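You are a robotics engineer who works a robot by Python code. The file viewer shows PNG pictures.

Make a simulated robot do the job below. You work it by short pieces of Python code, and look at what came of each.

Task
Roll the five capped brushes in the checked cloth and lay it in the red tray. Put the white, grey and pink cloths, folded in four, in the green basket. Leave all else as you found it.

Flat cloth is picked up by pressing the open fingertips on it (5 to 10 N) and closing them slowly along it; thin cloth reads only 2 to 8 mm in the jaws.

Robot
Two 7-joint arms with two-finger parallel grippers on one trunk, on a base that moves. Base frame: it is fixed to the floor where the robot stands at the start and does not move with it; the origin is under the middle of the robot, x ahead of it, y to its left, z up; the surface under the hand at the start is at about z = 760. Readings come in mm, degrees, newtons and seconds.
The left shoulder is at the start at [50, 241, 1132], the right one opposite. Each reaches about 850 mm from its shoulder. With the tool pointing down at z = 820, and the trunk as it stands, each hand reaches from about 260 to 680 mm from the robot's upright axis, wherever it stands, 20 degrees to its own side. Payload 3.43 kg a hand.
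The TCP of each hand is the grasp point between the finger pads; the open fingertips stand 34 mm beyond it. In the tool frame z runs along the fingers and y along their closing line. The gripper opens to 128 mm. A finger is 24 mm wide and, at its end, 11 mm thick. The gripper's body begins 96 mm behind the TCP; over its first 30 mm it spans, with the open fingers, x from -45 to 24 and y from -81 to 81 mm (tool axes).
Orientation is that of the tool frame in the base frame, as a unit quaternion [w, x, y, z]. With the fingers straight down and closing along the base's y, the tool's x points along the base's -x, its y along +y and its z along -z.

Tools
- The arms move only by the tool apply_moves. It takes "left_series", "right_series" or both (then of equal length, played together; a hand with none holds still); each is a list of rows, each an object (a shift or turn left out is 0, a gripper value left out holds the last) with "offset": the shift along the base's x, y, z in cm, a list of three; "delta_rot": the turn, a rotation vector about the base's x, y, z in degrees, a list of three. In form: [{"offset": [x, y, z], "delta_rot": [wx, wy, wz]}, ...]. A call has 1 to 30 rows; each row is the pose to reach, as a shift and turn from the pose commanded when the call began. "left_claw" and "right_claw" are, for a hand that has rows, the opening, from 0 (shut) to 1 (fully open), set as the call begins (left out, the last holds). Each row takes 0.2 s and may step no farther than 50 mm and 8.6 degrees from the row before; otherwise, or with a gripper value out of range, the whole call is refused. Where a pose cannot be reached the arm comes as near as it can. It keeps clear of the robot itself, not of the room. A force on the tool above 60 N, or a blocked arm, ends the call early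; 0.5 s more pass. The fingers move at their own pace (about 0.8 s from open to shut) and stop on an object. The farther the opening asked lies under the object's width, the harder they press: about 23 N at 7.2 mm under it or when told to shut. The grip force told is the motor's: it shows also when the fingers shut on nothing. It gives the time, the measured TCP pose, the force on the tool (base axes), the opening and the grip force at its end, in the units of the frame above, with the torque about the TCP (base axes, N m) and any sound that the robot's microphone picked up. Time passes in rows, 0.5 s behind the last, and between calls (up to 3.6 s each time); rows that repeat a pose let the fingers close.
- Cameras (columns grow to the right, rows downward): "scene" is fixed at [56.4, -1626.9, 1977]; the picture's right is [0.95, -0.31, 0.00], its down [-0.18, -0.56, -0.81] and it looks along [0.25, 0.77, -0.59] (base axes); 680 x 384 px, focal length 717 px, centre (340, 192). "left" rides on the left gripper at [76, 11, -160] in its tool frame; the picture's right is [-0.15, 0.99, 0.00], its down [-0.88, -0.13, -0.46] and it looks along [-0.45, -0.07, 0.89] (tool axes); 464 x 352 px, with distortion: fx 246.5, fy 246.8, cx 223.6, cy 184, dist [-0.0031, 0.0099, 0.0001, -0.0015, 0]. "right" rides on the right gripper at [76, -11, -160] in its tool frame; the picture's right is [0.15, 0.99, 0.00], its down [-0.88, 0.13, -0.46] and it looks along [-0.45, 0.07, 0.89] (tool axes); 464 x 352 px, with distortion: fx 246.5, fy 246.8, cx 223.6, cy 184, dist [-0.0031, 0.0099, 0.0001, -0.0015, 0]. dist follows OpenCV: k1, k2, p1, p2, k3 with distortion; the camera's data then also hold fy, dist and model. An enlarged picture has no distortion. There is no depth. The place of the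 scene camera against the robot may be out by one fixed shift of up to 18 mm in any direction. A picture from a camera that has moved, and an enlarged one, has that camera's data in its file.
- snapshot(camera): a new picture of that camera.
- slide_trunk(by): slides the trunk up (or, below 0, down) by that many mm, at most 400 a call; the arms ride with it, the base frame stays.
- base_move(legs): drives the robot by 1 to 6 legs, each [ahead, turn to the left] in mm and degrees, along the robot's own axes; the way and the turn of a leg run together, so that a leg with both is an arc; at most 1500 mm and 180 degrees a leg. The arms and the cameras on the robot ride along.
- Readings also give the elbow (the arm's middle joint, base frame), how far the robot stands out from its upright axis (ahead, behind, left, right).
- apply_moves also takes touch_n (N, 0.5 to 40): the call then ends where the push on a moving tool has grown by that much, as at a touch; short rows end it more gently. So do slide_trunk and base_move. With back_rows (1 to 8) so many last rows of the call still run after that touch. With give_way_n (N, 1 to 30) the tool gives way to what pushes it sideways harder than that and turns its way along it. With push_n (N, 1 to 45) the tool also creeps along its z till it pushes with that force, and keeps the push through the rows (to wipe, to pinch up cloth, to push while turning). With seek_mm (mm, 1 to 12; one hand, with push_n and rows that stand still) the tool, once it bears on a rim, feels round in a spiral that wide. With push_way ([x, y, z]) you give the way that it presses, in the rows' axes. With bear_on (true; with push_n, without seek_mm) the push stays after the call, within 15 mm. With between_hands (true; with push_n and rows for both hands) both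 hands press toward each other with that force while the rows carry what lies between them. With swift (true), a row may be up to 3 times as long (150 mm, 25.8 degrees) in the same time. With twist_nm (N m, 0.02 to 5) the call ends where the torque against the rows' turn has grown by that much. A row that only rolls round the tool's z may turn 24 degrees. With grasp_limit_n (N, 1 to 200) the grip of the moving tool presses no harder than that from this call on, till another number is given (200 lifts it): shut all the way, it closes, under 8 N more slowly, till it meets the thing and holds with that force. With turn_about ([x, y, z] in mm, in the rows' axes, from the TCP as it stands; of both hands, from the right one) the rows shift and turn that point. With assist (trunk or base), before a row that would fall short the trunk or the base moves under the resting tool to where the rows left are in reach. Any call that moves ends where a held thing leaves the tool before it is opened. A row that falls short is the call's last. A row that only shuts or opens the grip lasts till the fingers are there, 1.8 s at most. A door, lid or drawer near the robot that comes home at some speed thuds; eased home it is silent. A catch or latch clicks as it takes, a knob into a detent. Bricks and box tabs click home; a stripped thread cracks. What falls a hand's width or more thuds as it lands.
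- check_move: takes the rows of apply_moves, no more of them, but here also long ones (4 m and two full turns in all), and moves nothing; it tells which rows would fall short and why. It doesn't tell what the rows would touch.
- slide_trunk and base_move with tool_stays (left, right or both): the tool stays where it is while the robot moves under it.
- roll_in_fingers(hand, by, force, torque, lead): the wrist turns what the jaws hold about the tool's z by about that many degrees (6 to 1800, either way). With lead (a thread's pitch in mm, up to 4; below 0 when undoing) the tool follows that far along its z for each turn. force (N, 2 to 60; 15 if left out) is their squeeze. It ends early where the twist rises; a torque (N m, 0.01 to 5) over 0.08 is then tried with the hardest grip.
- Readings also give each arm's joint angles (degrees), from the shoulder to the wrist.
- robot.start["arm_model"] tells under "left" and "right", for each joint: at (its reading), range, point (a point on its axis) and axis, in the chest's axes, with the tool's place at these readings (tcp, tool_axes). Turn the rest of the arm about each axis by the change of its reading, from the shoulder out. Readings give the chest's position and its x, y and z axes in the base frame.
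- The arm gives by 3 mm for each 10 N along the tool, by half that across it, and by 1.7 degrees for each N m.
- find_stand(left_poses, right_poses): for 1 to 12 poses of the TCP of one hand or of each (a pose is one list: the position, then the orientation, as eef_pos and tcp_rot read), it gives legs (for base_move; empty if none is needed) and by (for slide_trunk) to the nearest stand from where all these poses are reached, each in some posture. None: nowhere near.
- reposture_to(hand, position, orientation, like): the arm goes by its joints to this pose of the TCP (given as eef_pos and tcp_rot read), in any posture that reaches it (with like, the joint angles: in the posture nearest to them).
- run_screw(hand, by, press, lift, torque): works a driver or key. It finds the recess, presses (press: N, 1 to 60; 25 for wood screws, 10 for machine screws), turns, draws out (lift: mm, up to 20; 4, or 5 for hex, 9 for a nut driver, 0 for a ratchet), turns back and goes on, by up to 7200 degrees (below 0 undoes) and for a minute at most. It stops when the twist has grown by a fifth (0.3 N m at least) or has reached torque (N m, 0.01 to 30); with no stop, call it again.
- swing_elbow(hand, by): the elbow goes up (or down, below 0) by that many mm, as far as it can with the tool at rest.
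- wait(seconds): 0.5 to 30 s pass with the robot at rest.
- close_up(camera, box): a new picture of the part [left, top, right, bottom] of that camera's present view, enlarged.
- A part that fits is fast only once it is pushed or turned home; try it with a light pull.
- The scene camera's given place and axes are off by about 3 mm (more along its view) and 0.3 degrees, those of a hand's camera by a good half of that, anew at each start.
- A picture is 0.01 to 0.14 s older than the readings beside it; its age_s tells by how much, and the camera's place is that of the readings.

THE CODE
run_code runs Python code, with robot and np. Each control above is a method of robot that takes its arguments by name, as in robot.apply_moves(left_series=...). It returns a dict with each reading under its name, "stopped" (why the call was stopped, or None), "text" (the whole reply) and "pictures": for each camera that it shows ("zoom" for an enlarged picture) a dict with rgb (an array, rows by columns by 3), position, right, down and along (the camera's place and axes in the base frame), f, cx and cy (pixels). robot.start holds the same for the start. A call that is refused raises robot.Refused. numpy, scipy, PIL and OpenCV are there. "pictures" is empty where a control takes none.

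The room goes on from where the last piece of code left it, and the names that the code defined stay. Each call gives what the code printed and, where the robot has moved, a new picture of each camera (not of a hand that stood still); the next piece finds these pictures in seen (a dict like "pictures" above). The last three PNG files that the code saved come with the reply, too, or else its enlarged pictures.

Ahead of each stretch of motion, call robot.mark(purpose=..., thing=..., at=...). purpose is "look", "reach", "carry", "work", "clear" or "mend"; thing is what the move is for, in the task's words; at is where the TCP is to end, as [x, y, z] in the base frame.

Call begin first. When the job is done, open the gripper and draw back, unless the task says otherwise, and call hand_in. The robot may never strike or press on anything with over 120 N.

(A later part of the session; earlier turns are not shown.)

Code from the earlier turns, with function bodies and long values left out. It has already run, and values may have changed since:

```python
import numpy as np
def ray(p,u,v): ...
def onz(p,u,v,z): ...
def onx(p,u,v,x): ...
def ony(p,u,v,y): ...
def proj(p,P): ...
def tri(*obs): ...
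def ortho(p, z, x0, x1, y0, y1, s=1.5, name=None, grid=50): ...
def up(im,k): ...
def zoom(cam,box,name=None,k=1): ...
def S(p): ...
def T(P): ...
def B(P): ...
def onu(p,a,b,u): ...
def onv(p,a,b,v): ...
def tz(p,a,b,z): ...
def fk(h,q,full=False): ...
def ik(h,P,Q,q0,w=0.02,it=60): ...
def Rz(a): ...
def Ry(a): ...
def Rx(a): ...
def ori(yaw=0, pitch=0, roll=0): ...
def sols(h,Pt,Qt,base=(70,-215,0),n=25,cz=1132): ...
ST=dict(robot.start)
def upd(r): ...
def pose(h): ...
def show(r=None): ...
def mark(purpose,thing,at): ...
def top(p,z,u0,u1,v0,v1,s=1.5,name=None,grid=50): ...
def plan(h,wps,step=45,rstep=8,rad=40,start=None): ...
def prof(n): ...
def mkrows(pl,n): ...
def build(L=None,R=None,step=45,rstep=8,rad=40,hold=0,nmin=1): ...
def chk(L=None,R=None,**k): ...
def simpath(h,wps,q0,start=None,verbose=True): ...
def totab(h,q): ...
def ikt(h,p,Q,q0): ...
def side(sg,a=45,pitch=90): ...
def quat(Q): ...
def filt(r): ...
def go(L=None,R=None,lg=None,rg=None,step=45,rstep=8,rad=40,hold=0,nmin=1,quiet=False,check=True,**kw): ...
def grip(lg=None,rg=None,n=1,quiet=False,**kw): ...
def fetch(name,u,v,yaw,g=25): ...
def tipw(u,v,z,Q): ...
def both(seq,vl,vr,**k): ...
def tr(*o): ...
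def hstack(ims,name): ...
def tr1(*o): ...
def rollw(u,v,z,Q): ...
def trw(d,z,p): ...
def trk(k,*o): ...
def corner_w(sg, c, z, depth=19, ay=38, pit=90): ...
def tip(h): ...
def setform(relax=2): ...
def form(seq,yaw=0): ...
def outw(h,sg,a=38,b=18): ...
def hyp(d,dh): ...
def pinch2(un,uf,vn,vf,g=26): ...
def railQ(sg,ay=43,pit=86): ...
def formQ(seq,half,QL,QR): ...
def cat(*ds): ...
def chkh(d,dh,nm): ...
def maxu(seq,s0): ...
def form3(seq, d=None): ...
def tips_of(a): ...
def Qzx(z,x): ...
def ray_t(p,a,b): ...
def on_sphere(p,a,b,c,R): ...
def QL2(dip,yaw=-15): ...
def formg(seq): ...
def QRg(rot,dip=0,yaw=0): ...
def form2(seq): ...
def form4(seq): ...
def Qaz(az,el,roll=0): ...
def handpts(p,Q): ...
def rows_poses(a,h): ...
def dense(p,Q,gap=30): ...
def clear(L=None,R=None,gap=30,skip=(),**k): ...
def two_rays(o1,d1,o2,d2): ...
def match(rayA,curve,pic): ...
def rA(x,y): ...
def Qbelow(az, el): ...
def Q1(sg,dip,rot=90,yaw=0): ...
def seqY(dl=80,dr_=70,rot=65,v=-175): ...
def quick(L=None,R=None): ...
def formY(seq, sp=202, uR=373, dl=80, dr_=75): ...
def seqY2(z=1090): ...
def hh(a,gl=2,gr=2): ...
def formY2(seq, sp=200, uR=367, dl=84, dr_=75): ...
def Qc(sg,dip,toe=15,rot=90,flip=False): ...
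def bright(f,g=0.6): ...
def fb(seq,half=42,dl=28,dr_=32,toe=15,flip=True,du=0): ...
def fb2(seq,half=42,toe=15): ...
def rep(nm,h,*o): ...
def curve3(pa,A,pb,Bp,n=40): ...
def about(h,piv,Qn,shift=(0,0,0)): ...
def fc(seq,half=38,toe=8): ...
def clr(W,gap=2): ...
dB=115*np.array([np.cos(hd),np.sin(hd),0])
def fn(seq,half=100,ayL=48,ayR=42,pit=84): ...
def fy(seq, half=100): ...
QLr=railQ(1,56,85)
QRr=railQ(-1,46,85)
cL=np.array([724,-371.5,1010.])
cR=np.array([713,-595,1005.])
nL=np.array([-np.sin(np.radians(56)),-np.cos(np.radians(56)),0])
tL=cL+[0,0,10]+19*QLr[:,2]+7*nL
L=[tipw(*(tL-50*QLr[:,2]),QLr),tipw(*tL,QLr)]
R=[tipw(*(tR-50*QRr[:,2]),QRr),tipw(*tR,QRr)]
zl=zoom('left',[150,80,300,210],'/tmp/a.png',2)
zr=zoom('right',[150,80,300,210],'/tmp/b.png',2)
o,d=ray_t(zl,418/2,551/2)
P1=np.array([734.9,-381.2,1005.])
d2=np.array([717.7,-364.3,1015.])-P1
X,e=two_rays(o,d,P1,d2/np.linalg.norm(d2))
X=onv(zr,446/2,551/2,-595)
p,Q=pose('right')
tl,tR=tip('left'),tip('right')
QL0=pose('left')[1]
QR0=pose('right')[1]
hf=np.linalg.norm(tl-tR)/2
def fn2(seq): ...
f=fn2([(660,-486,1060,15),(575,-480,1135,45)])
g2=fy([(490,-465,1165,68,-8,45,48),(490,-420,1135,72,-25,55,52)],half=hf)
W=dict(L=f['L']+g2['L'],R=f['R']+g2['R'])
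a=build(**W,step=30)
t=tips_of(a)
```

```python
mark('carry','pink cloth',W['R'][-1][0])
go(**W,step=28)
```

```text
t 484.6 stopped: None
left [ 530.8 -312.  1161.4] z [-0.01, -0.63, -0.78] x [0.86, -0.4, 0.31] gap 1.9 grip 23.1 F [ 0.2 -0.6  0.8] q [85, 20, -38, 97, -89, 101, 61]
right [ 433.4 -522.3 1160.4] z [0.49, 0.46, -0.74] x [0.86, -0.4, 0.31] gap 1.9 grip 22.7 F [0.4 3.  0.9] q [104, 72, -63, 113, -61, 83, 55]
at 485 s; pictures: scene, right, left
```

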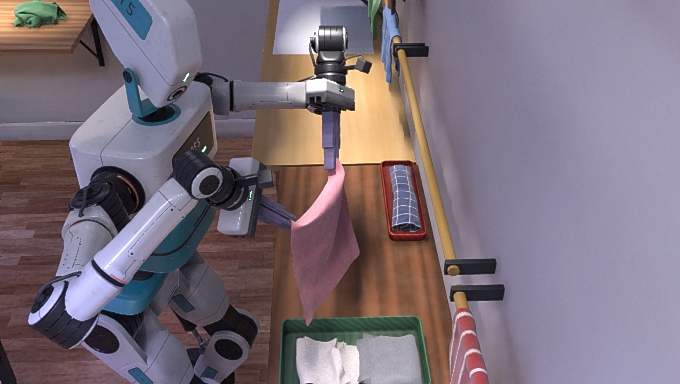

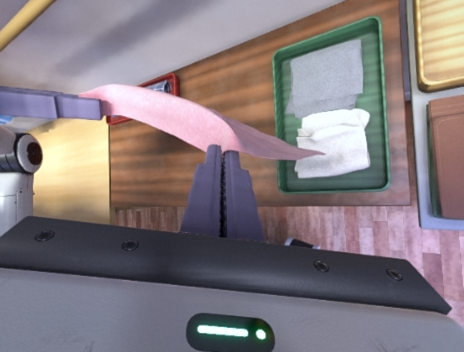

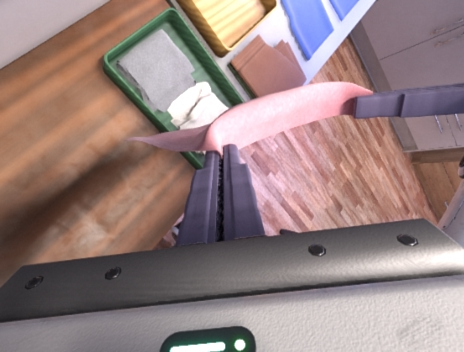

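```python
pL_=robot.snapshot(camera='left')['pictures']['left']; pR_=robot.snapshot(camera='right')['pictures']['right']; pS_=robot.snapshot(camera='scene')['pictures']['scene']
print('far',trk(1,(S(pS_),359.5,252),(pL_,126,139)),'near',trk(1,(S(pS_),308,325),(pR_,327,153.5)))
print(tip('left'),tip('right'))
zw=zoom('right',[280,95,385,190],'/tmp/b.png',2); bright('/tmp/b.png',1.5)
zw2=zoom('left',[155,70,235,140],'/tmp/a.png',2); bright('/tmp/a.png',1.5)
zw3=zoom('scene',[288,328,372,384],'/tmp/c.png',2); bright('/tmp/c.png',1.5)
```

```text
far (array([ 593.2, -335.7,  910.9]), [2.4, 2.4]) near (array([ 476.2, -548.5,  904.9]), [1.8, 1.8])
[ 530.3 -333.4 1135. ] [ 449.9 -506.8 1135.1]
at 488 s; pictures: b.png, a.png, c.png
```

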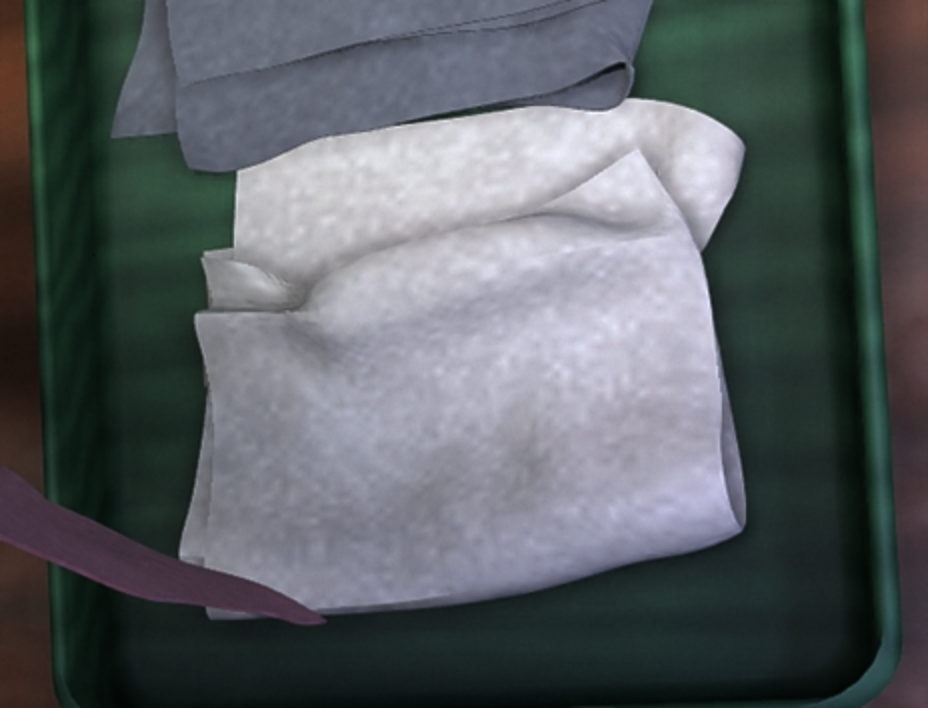

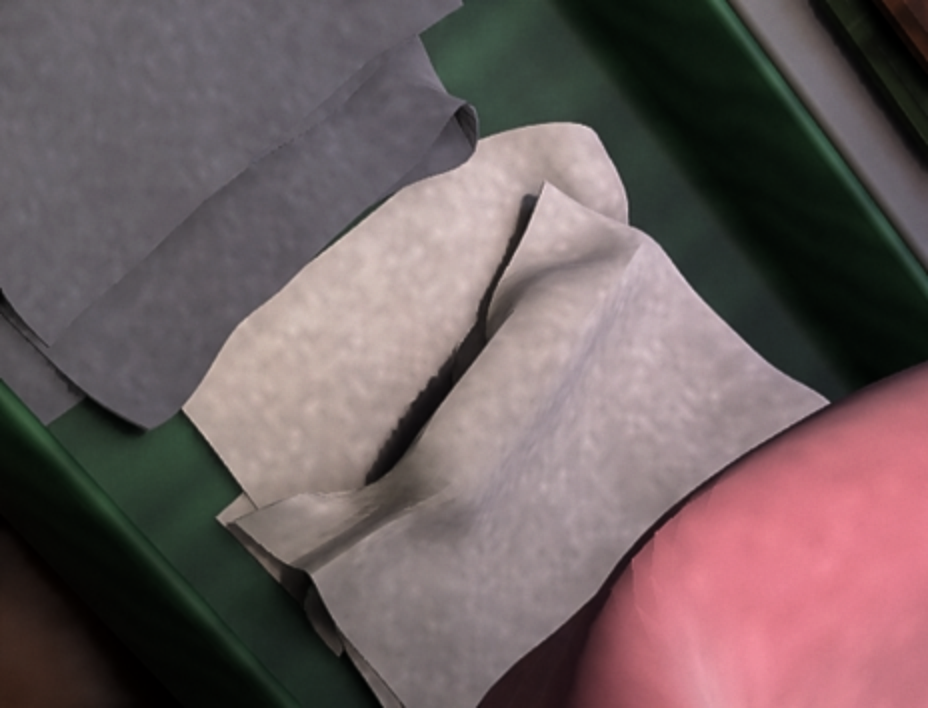

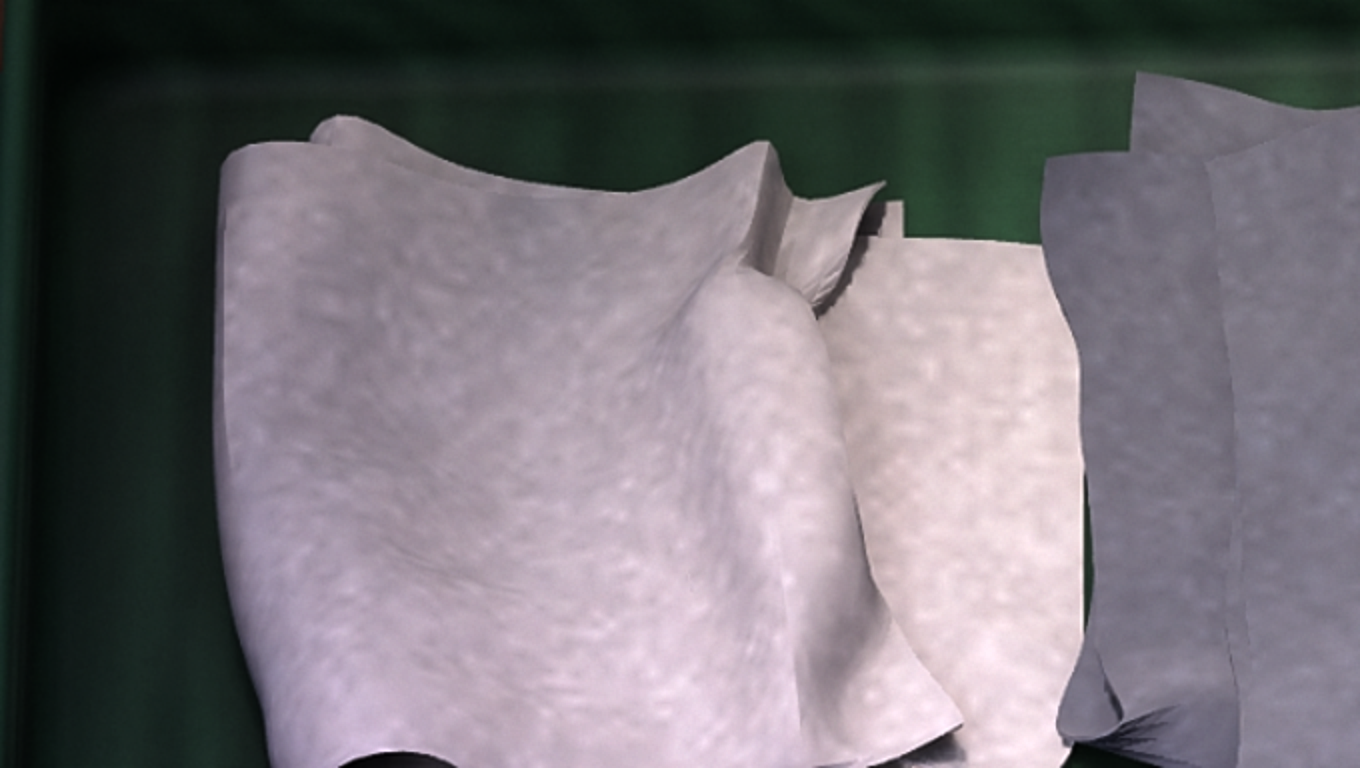

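```python
mark('carry','pink cloth',pose('right')[0]-dB)
r=upd(robot.base_move(legs=[[-115,0]])); show(r); filt(r); print(T(np.r_[ST['robot x, y, heading'][:2],0]),ST['trunk travel left (down, up)'])
W=fy([(430,-310,1095,72,-55,68,62),(474,-195,1020,72,-90,84,75)],half=98)
a=build(**W,step=40,rstep=7); print(len(a['left_series']),robot.check_move(**a)['text'][:400]); clear(**W,gap=2,skip=('pink',),step=15); print(min(hh(a)))
t=tips_of(a); print(np.round(np.linalg.norm(t['left']-t['right'],axis=1)))
```

```text
t 489.8 stopped: None
left [ 419.9 -281.6 1161.4] z [-0.01, -0.63, -0.78] x [0.86, -0.4, 0.31] gap 1.9 grip 22.9 F [-0.4 -0.3  0.6] q [85, 20, -38, 97, -89, 101, 60]
right [ 322.7 -491.7 1160.1] z [0.48, 0.46, -0.74] x [0.86, -0.4, 0.31] gap 1.9 grip 23.2 F [-0.2  1.3 -0.4] q [104, 72, -63, 113, -61, 83, 55]
[ -16.2 -169.5    0. ] [-295.0, 106.0]
12 every row is in reach
left {'rail': (45, 24)}
right {}
85
[188. 185. 185. 187. 190. 190. 187. 186. 186. 189. 193. 196.]
at 490 s; pictures: scene, right, left
```

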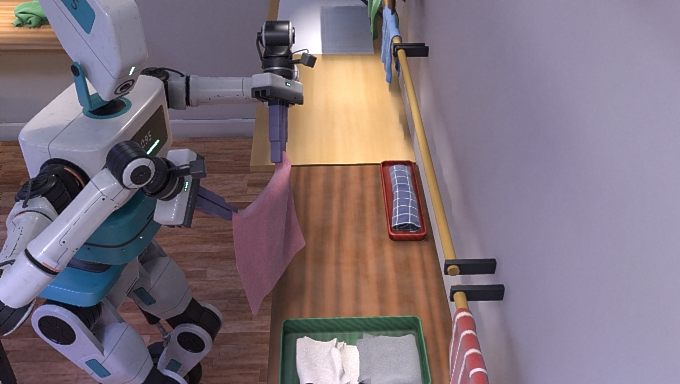

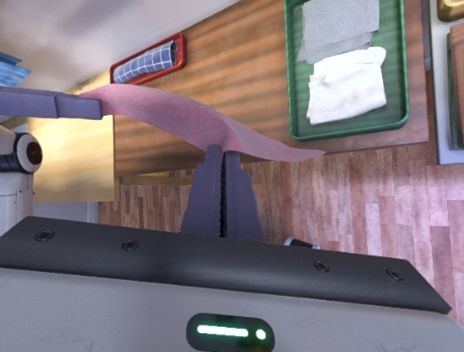

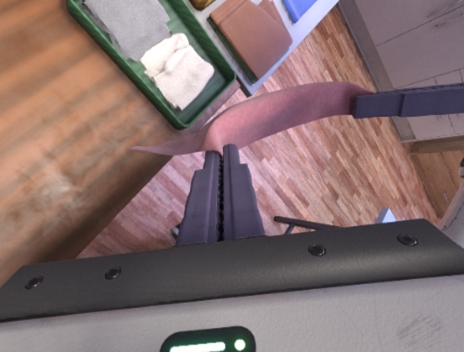

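```python
def fY(seq,uR=382,sp=198):
    # v,z, rotL, rotR, dipL, dipR
    return dict(L=[tipw(uR+sp,v,z,Q1(1,dl,rl,-90)) for v,z,rl,rr,dl,dr_ in seq],R=[tipw(uR,v,z,Q1(-1,dr_,rr,-90)) for v,z,rl,rr,dl,dr_ in seq])
W0=fy([(432,-310,1095,72,-55,68,62)],half=97)
for v0 in(-195,-210):
    f=fY([(v0+25,1018,72,76,86,75),(v0,985,71,78,86,75),(v0-70,925,68,84,86,75),(v0-160,840,62,88,86,75),(v0-100,840,68,88,86,75),(v0-50,812,74,88,86,75),(v0-9,772,81,88,85,73)])
    print(v0,quick(W0['L']+f['L'],W0['R']+f['R'])[:500])
```

```text
-195 every row is in reach
-210 every row is in reach
at 493 s; pictures: scene
```

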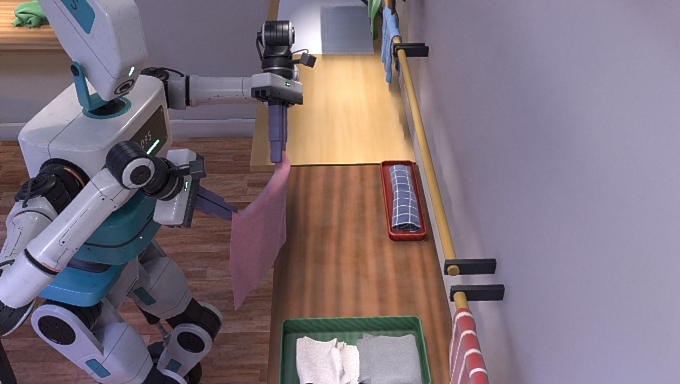

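```python
f=fY([(-178,1022,72,76,86,75)])
W=dict(L=W0['L']+f['L'],R=W0['R']+f['R'])
mark('carry','pink cloth',W['R'][-1][0])
go(**W,step=30,rstep=6,hold=2)
zs=zoom('scene',[245,160,385,270],'/tmp/a.png',2)
zr=zoom('right',[0,50,290,220],'/tmp/b.png',2)
zl=zoom('left',[150,50,464,240],'/tmp/c.png',2)
```

```text
t 496.6 stopped: None
left [ 581.  -167.1 1053.7] z [-0.07, -0.3, -0.95] x [-0.0, -0.95, 0.3] gap 1.9 grip 23.8 F [-5.  -0.6  1.3] q [94, 28, -65, 62, -85, 104, -37]
right [ 374.3 -169.4 1053.5] z [0.27, -0.24, -0.93] x [-0.0, -0.97, 0.25] gap 1.9 grip 22.6 F [ 1.5 -0.5  2.6] q [123, -12, -92, 84, -75, 96, 166]
at 498 s; pictures: scene, right, left, a.png, b.png, c.png
```

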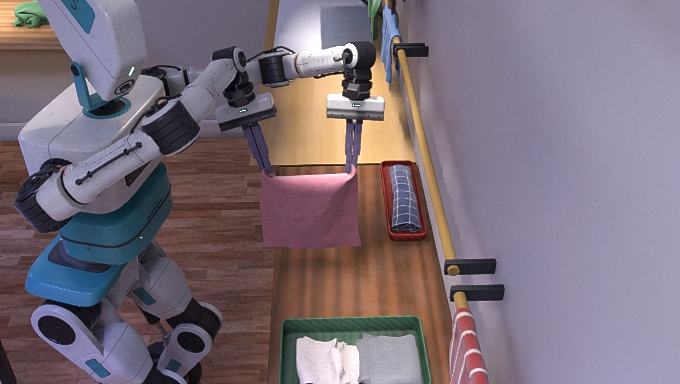

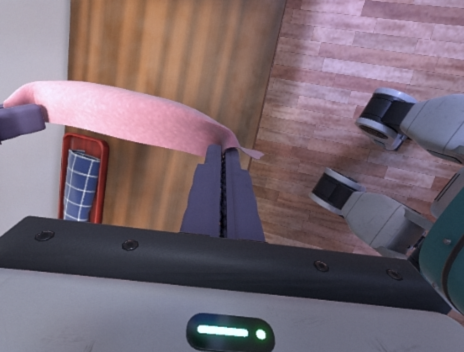

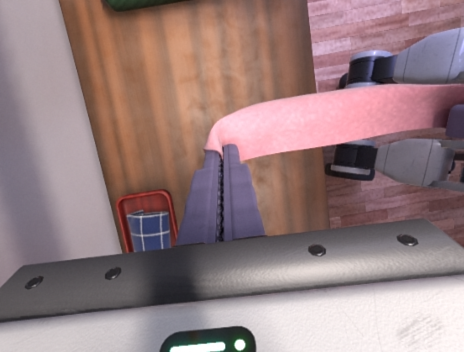

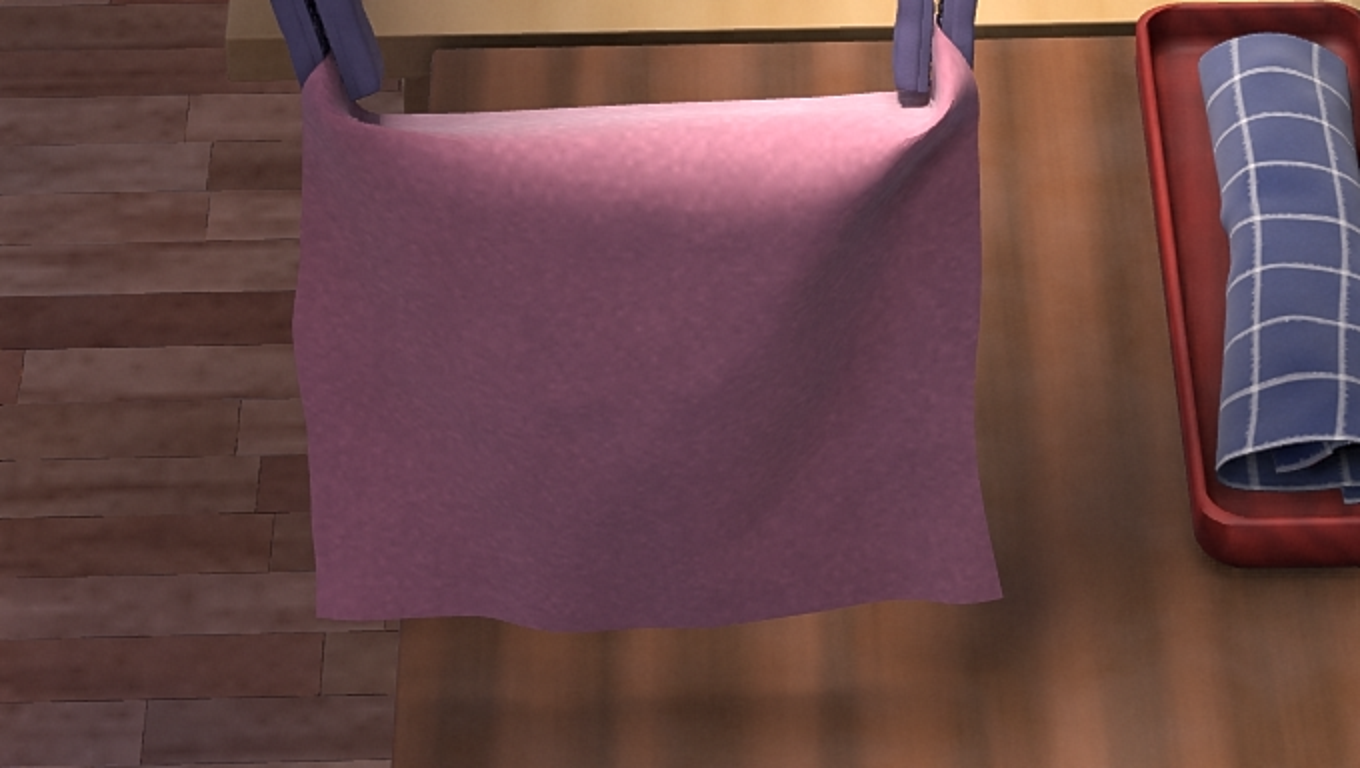

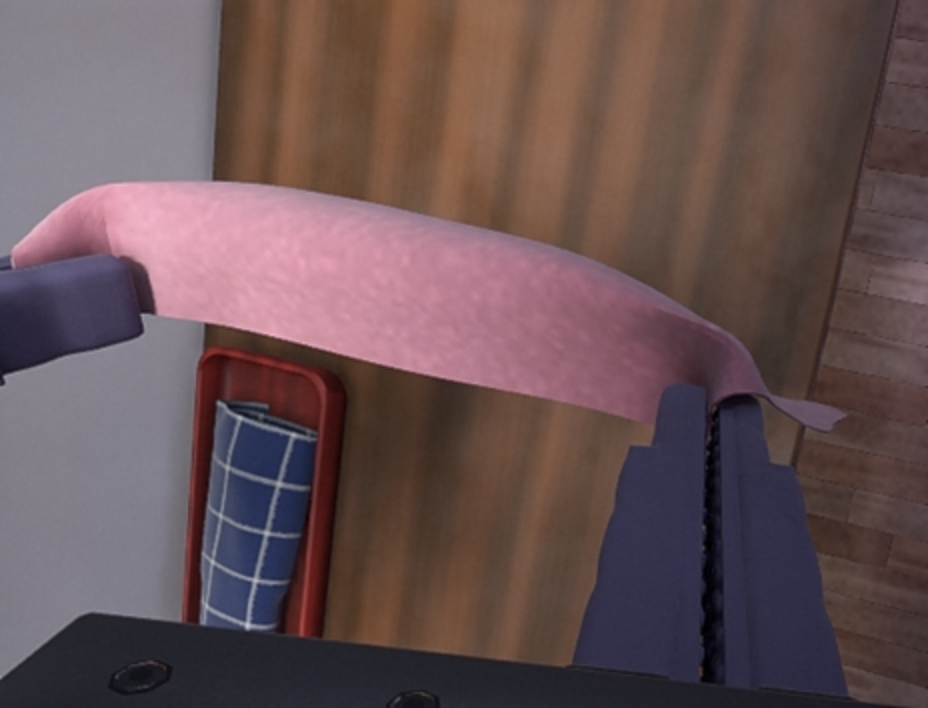

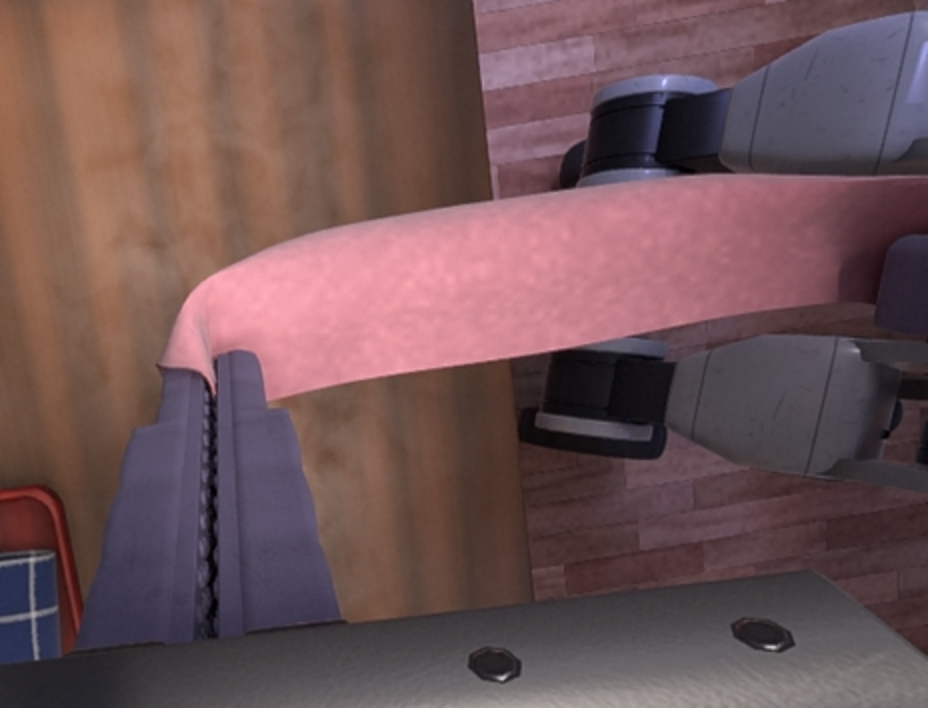

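```python
print(tr((S(zs),317,617),(zr,830,432)),tr((S(zs),317,617),(zr,847,415)))
print([np.round(onv(S(zs),1002/2,597/2,v),1) for v in(-175,-185,-195)],[np.round(onv(S(zs),600/2,631/2,v),1) for v in(-195,-205)])
print(tip('left'),tip('right'))
```

```text
(array([ 362.3, -161.8,  780.9]), [6.6, 6.6]) (array([ 359.2, -172.8,  789.3]), [2.4, 2.4])
[array([ 605.9, -175. ,  792.9]), array([ 605.1, -185. ,  801.4]), array([ 604.4, -195. ,  810. ])] [array([ 460. , -195. ,  798.2]), array([ 460.3, -205. ,  806.9])]
[ 578.5 -177.5 1021.4] [ 383.4 -177.5 1021.7]
at 498 s; pictures: none, as the robot has not moved
```

```python
f=fY([(-200,990,71,78,86,75),(-250,958,69,82,86,75),(-295,913,67,85,86,75),(-345,860,63,87,86,75),(-366,837,61,88,86,75)],uR=385,sp=196)
a=build(**f,step=24); print(len(a['left_series']),robot.check_move(**a)['text'][:300])
mark('work','pink cloth',f['R'][-1][0])
go(**f,step=22)
zr=zoom('right',[0,30,300,250],'/tmp/b.png',2)
zl=zoom('left',[150,30,464,260],'/tmp/c.png',2)
zs=zoom('scene',[245,235,385,320],'/tmp/a.png',2)
```

```text
13 every row is in reach
t 501.0 stopped: None
left [ 583.1 -349.8  866.6] z [-0.07, -0.49, -0.87] x [0.0, -0.87, 0.49] gap 1.9 grip 23.3 F [-4.2 -1.1  0.5] q [77, 6, -68, 44, -91, 75, -43]
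right [ 376.8 -365.1  870.9] z [0.26, -0.04, -0.97] x [0.0, -1.0, 0.04] gap 1.9 grip 23.5 F [2.1 1.3 1.5] q [103, 29, -109, 117, -100, 71, 164]
at 501 s; pictures: scene, right, left, b.png, c.png, a.png
```

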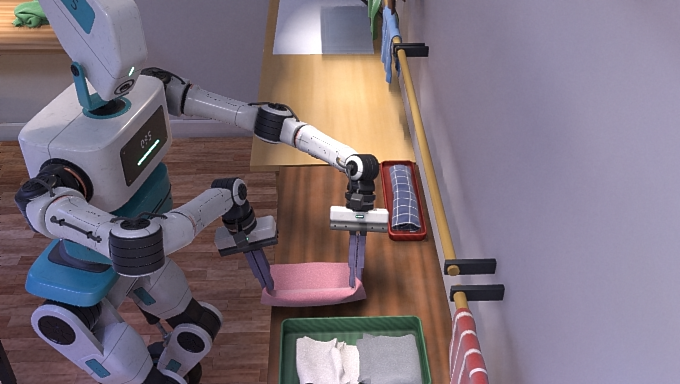

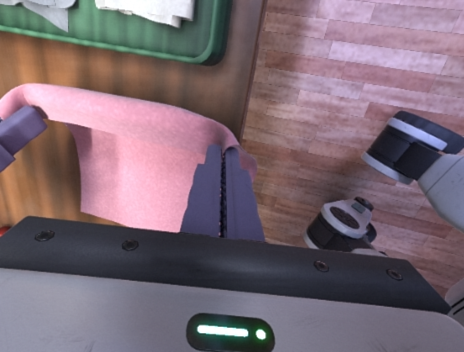

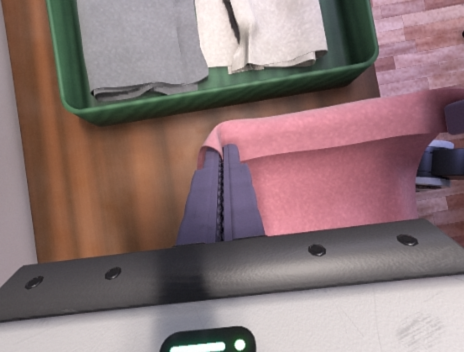

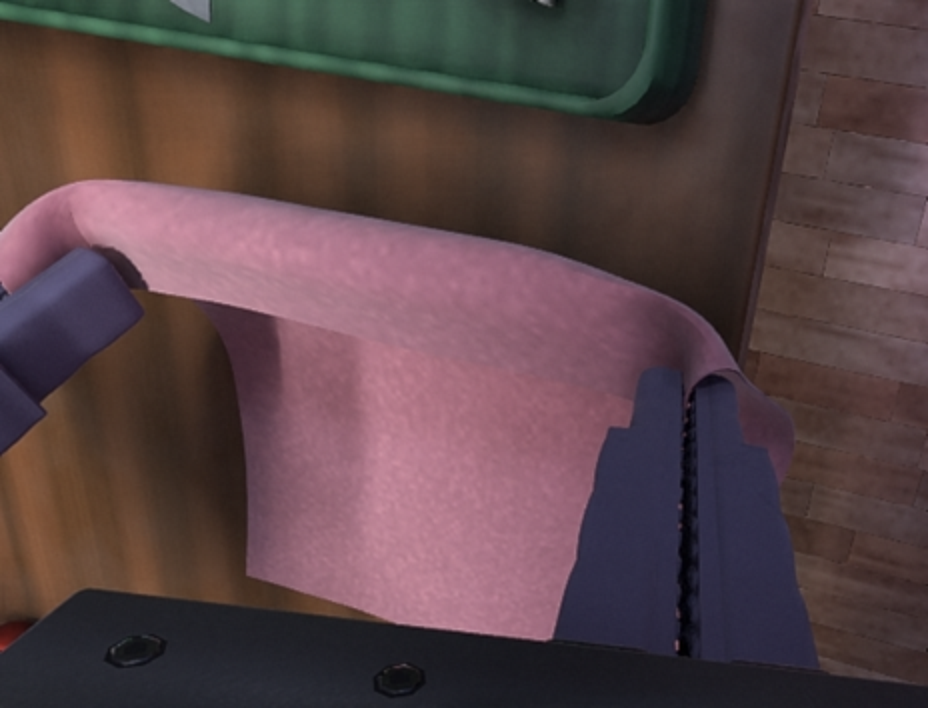

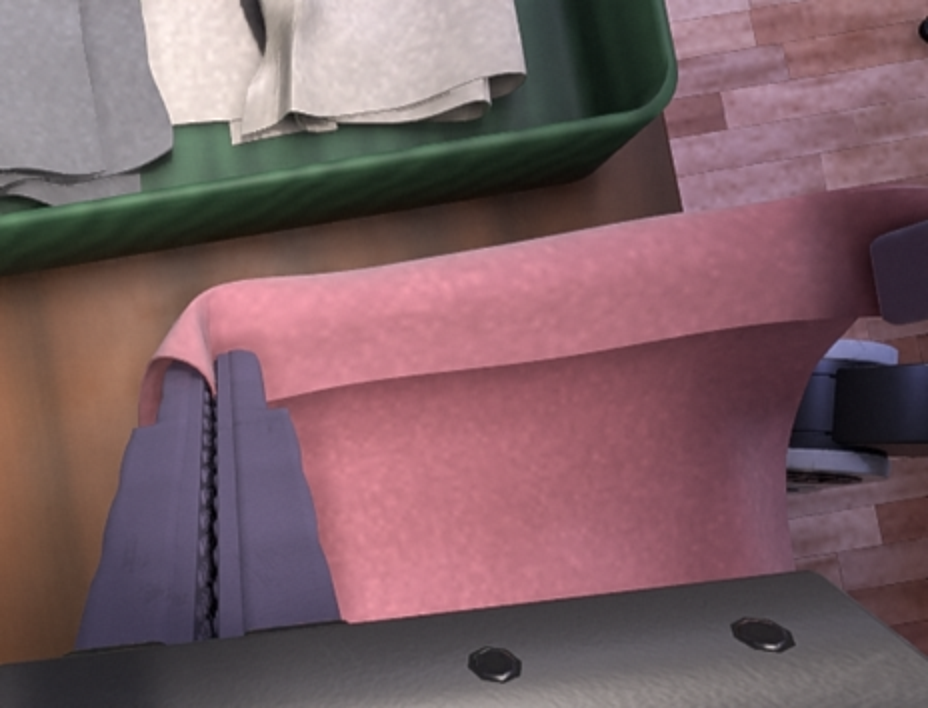

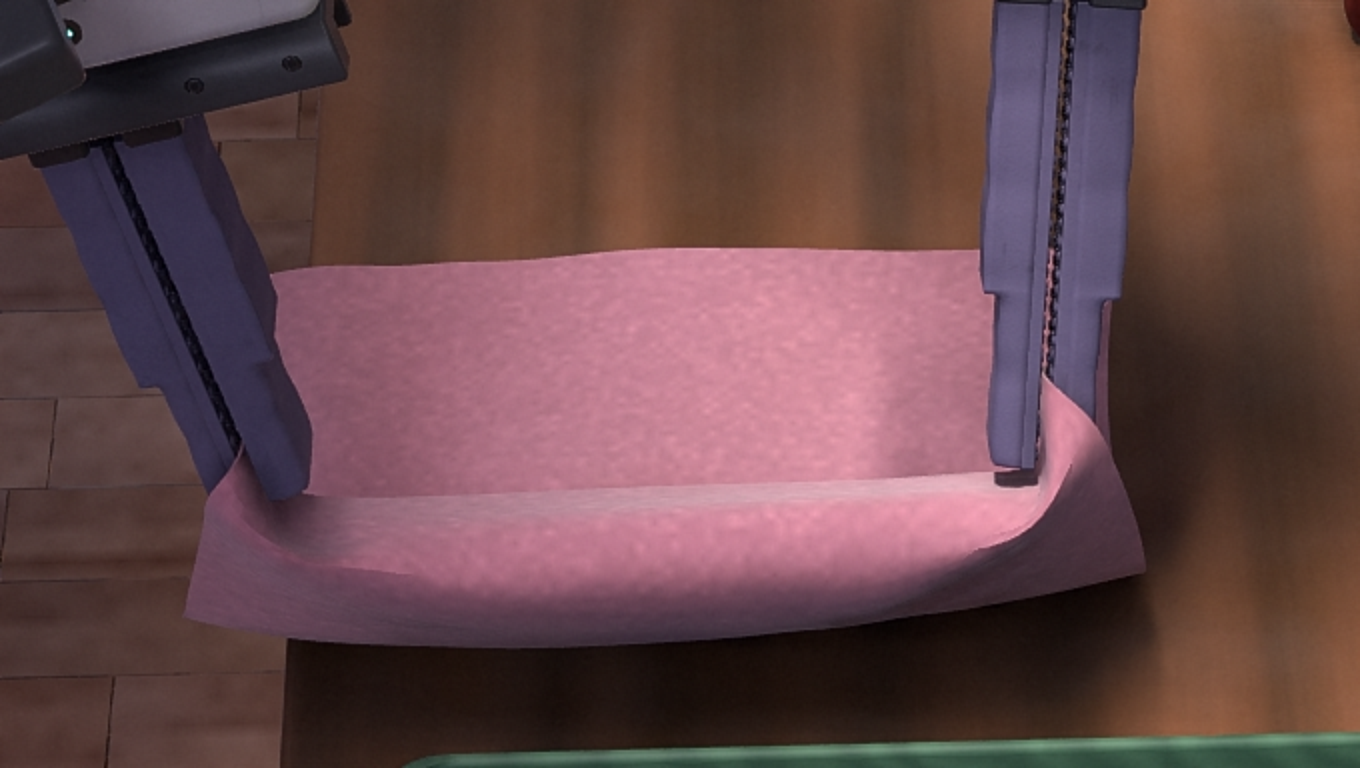

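```python
print([np.round(tz(S(zs),a/2,b/2,762),1).tolist() for a,b in((272,273),(312,267),(500,259),(680,248),(980,251))],np.round(tz(zr,247/2,575/2,762),1),np.round(tz(zr,246/2,450/2,762),1))
print('near side',[np.round(tz(zl,a/2,b/2,760),1).tolist() for a,b in((790,570),(787,470))])
zw=zoom('left',[195,25,335,100],'/tmp/a.png',2); bright('/tmp/a.png',1.2)
zw2=zoom('left',[215,45,275,90],'/tmp/b.png',2); bright('/tmp/b.png',1.0)
```

```text
[[374.2, -207.1, 762.0], [385.2, -205.0, 762.0], [437.6, -203.5, 762.0], [488.0, -200.7, 762.0], [572.0, -204.9, 762.0]] [ 609.  -202.6  762. ] [ 602.6 -272.   762. ]
near side [[373.5, -275.3, 760.0], [367.3, -313.2, 760.0]]
at 501 s; pictures: a.png, b.png
```

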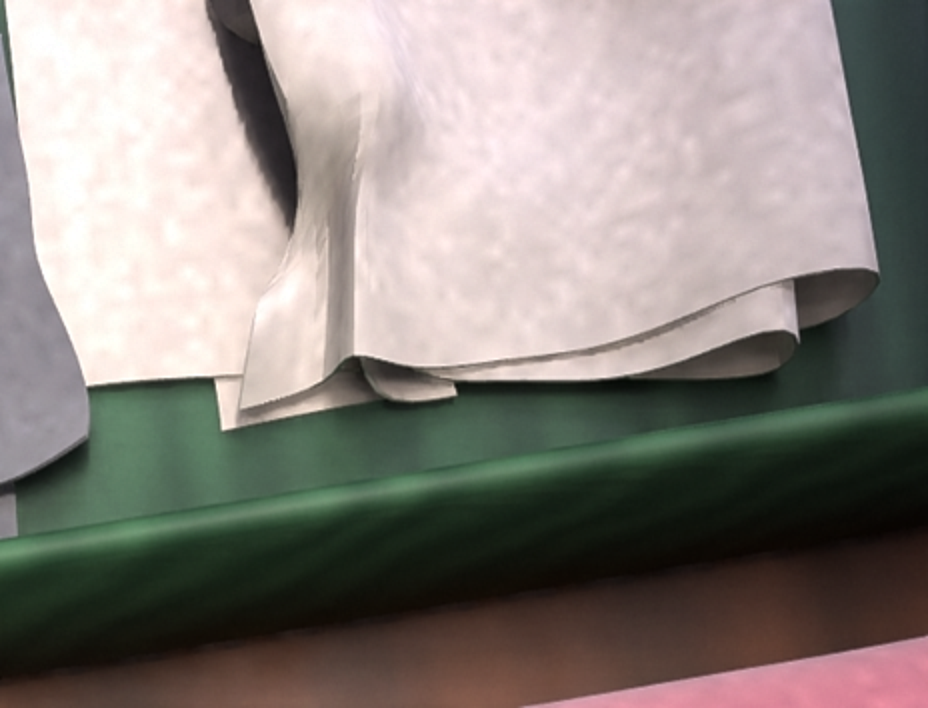

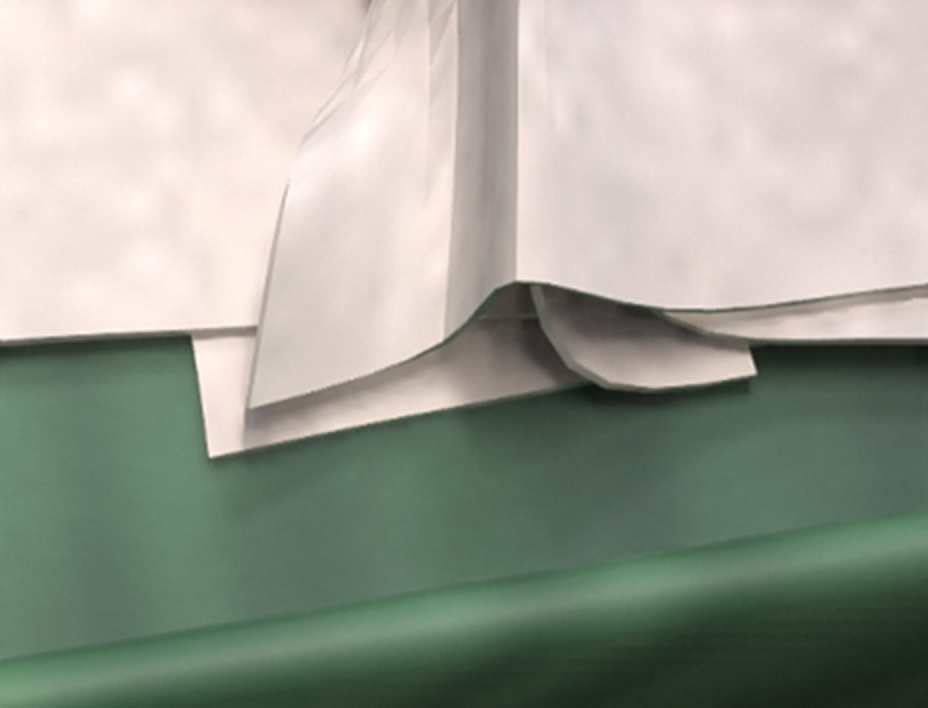

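```python
f=fY([(-322,840,66,88,86,75),(-268,818,73,88,86,75),(-230,792,78,88,86,74),(-214,775,81,88,86,73)],uR=384,sp=199)
a=build(**f,step=20,rad=15); print(len(a['left_series']),robot.check_move(**a)['text'][:300]); clear(**f,gap=2)
go(**f,step=18,rad=15)
zr=zoom('right',[0,30,300,250],'/tmp/b.png',2)
zl=zoom('left',[150,30,464,260],'/tmp/c.png',2)
zs=zoom('scene',[245,235,385,320],'/tmp/a.png',2)
```

```text
10 every row is in reach
left {'table': (12, 5)}
right {'table': (16, 5)}
t 503.6 stopped: None
left [ 584.2 -209.2  807.6] z [-0.07, -0.16, -0.98] x [-0.0, -0.99, 0.16] gap 1.9 grip 23.0 F [-5.4 -0.2  0.5] q [75, 19, -77, 56, -97, 84, -40]
right [ 374.7 -212.8  807.2] z [0.3, -0.03, -0.95] x [-0.0, -1.0, 0.03] gap 1.9 grip 23.0 F [ 4.3 -0.8  2.7] q [72, 5, -90, 104, -126, 92, 173]
at 504 s; pictures: scene, right, left, b.png, c.png, a.png
```

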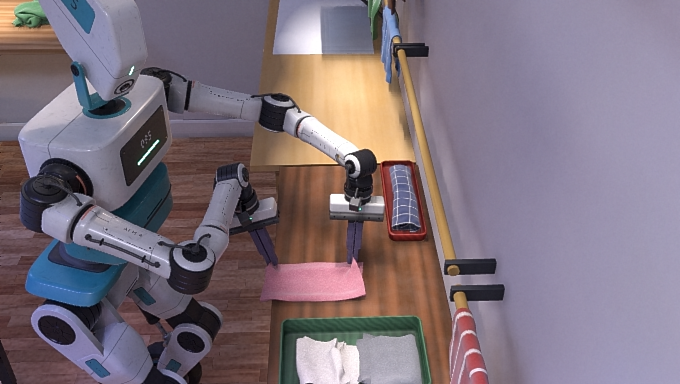

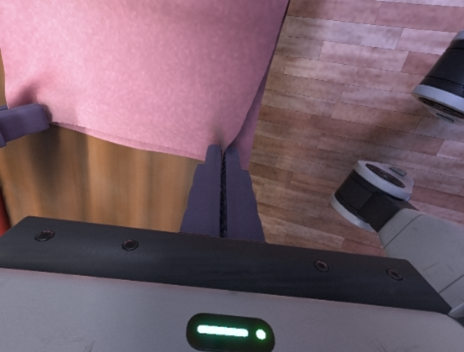

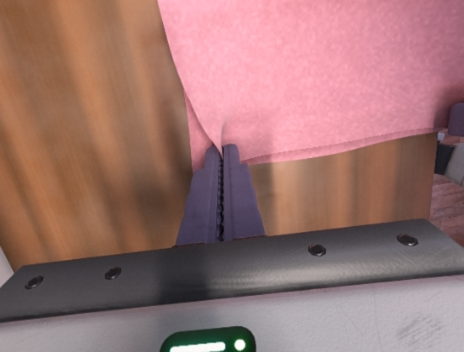

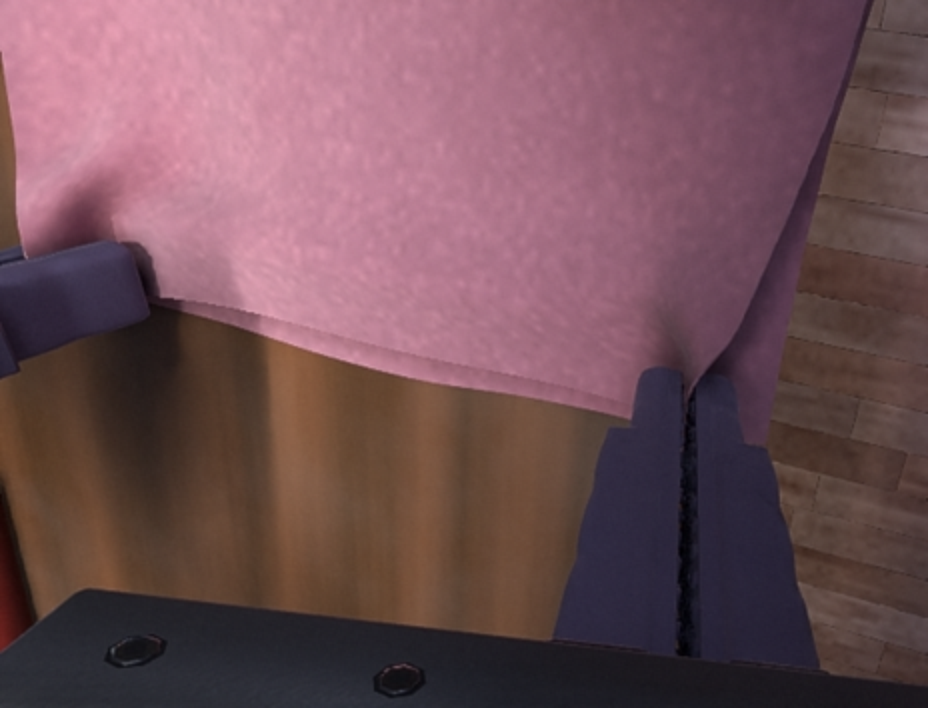

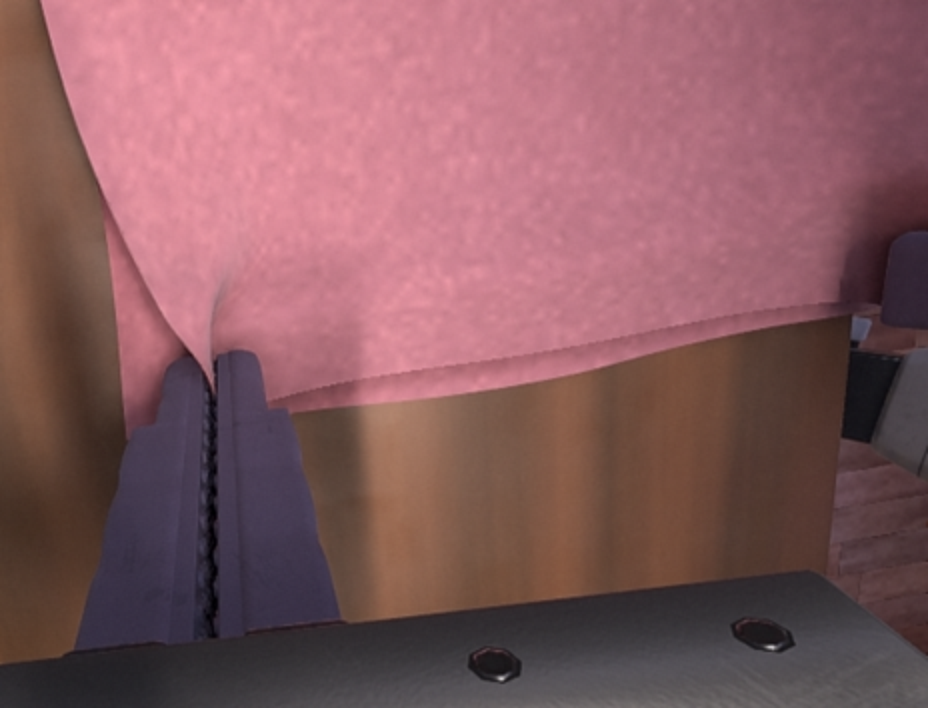

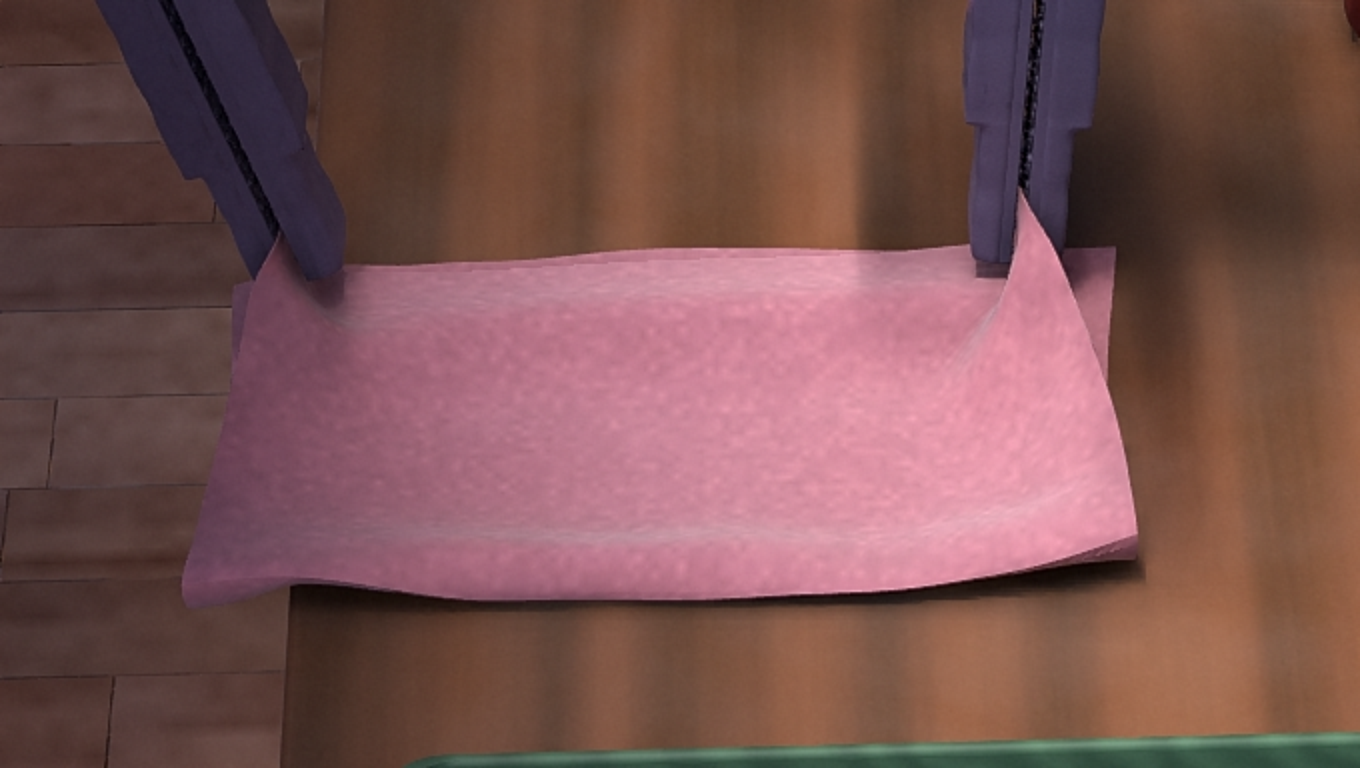

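```python
QLf=Q1(1,86,81,-90); QRf=Q1(-1,73,88,-90)
L=[tipw(583,-209,771,QLf)]; R=[tipw(384,-209.5,771,QRf)]
L2=[tipw(612,-209,777,Q1(1,97,80,-90)),tipw(606,-200,825,Q1(1,95,78,-90))]; R2=[tipw(354,-210,777,Q1(-1,80,88,-90)),tipw(348,-222,830,Q1(-1,82,88,-85))]
QLc=Qc(1,28,15,90,True); QRc=Qc(-1,32,12)
L3=[tipw(480,-178,845,Qzx((0.15,-0.6,-0.8),(-0.7,-0.6,0.3))),tipw(360,-168,810,QLc),tipw(363,-172,760,QLc)]
R3=[tipw(342,-310,838,Q1(-1,60,90,-45)),tipw(358,-376,805,QRc),tipw(364,-372,758,QRc)]
t=quick(L+L2+L3,R+R2+R3); print(t)
if 'every row' in t:
    mark('work','pink cloth',R[0][0]); go(L,R,step=12,quiet=True)
    mark('clear','pink cloth',R2[-1][0]); grip(13,13,n=2,quiet=True)
    go(L2,R2,step=22,rad=10,quiet=True)
    zs=zoom('scene',[245,235,385,320],'/tmp/a.png',2)
    clear(L3,R3,gap=50,rad=25); print(min(hh(build(L3,R3,rad=25),50,50)))
```

```text
every row is in reach
left {'table': (14, 14)}
right {'table': (12, 14), 'bkN': (23, 14)}
97
at 507 s; pictures: scene, right, left, a.png
```

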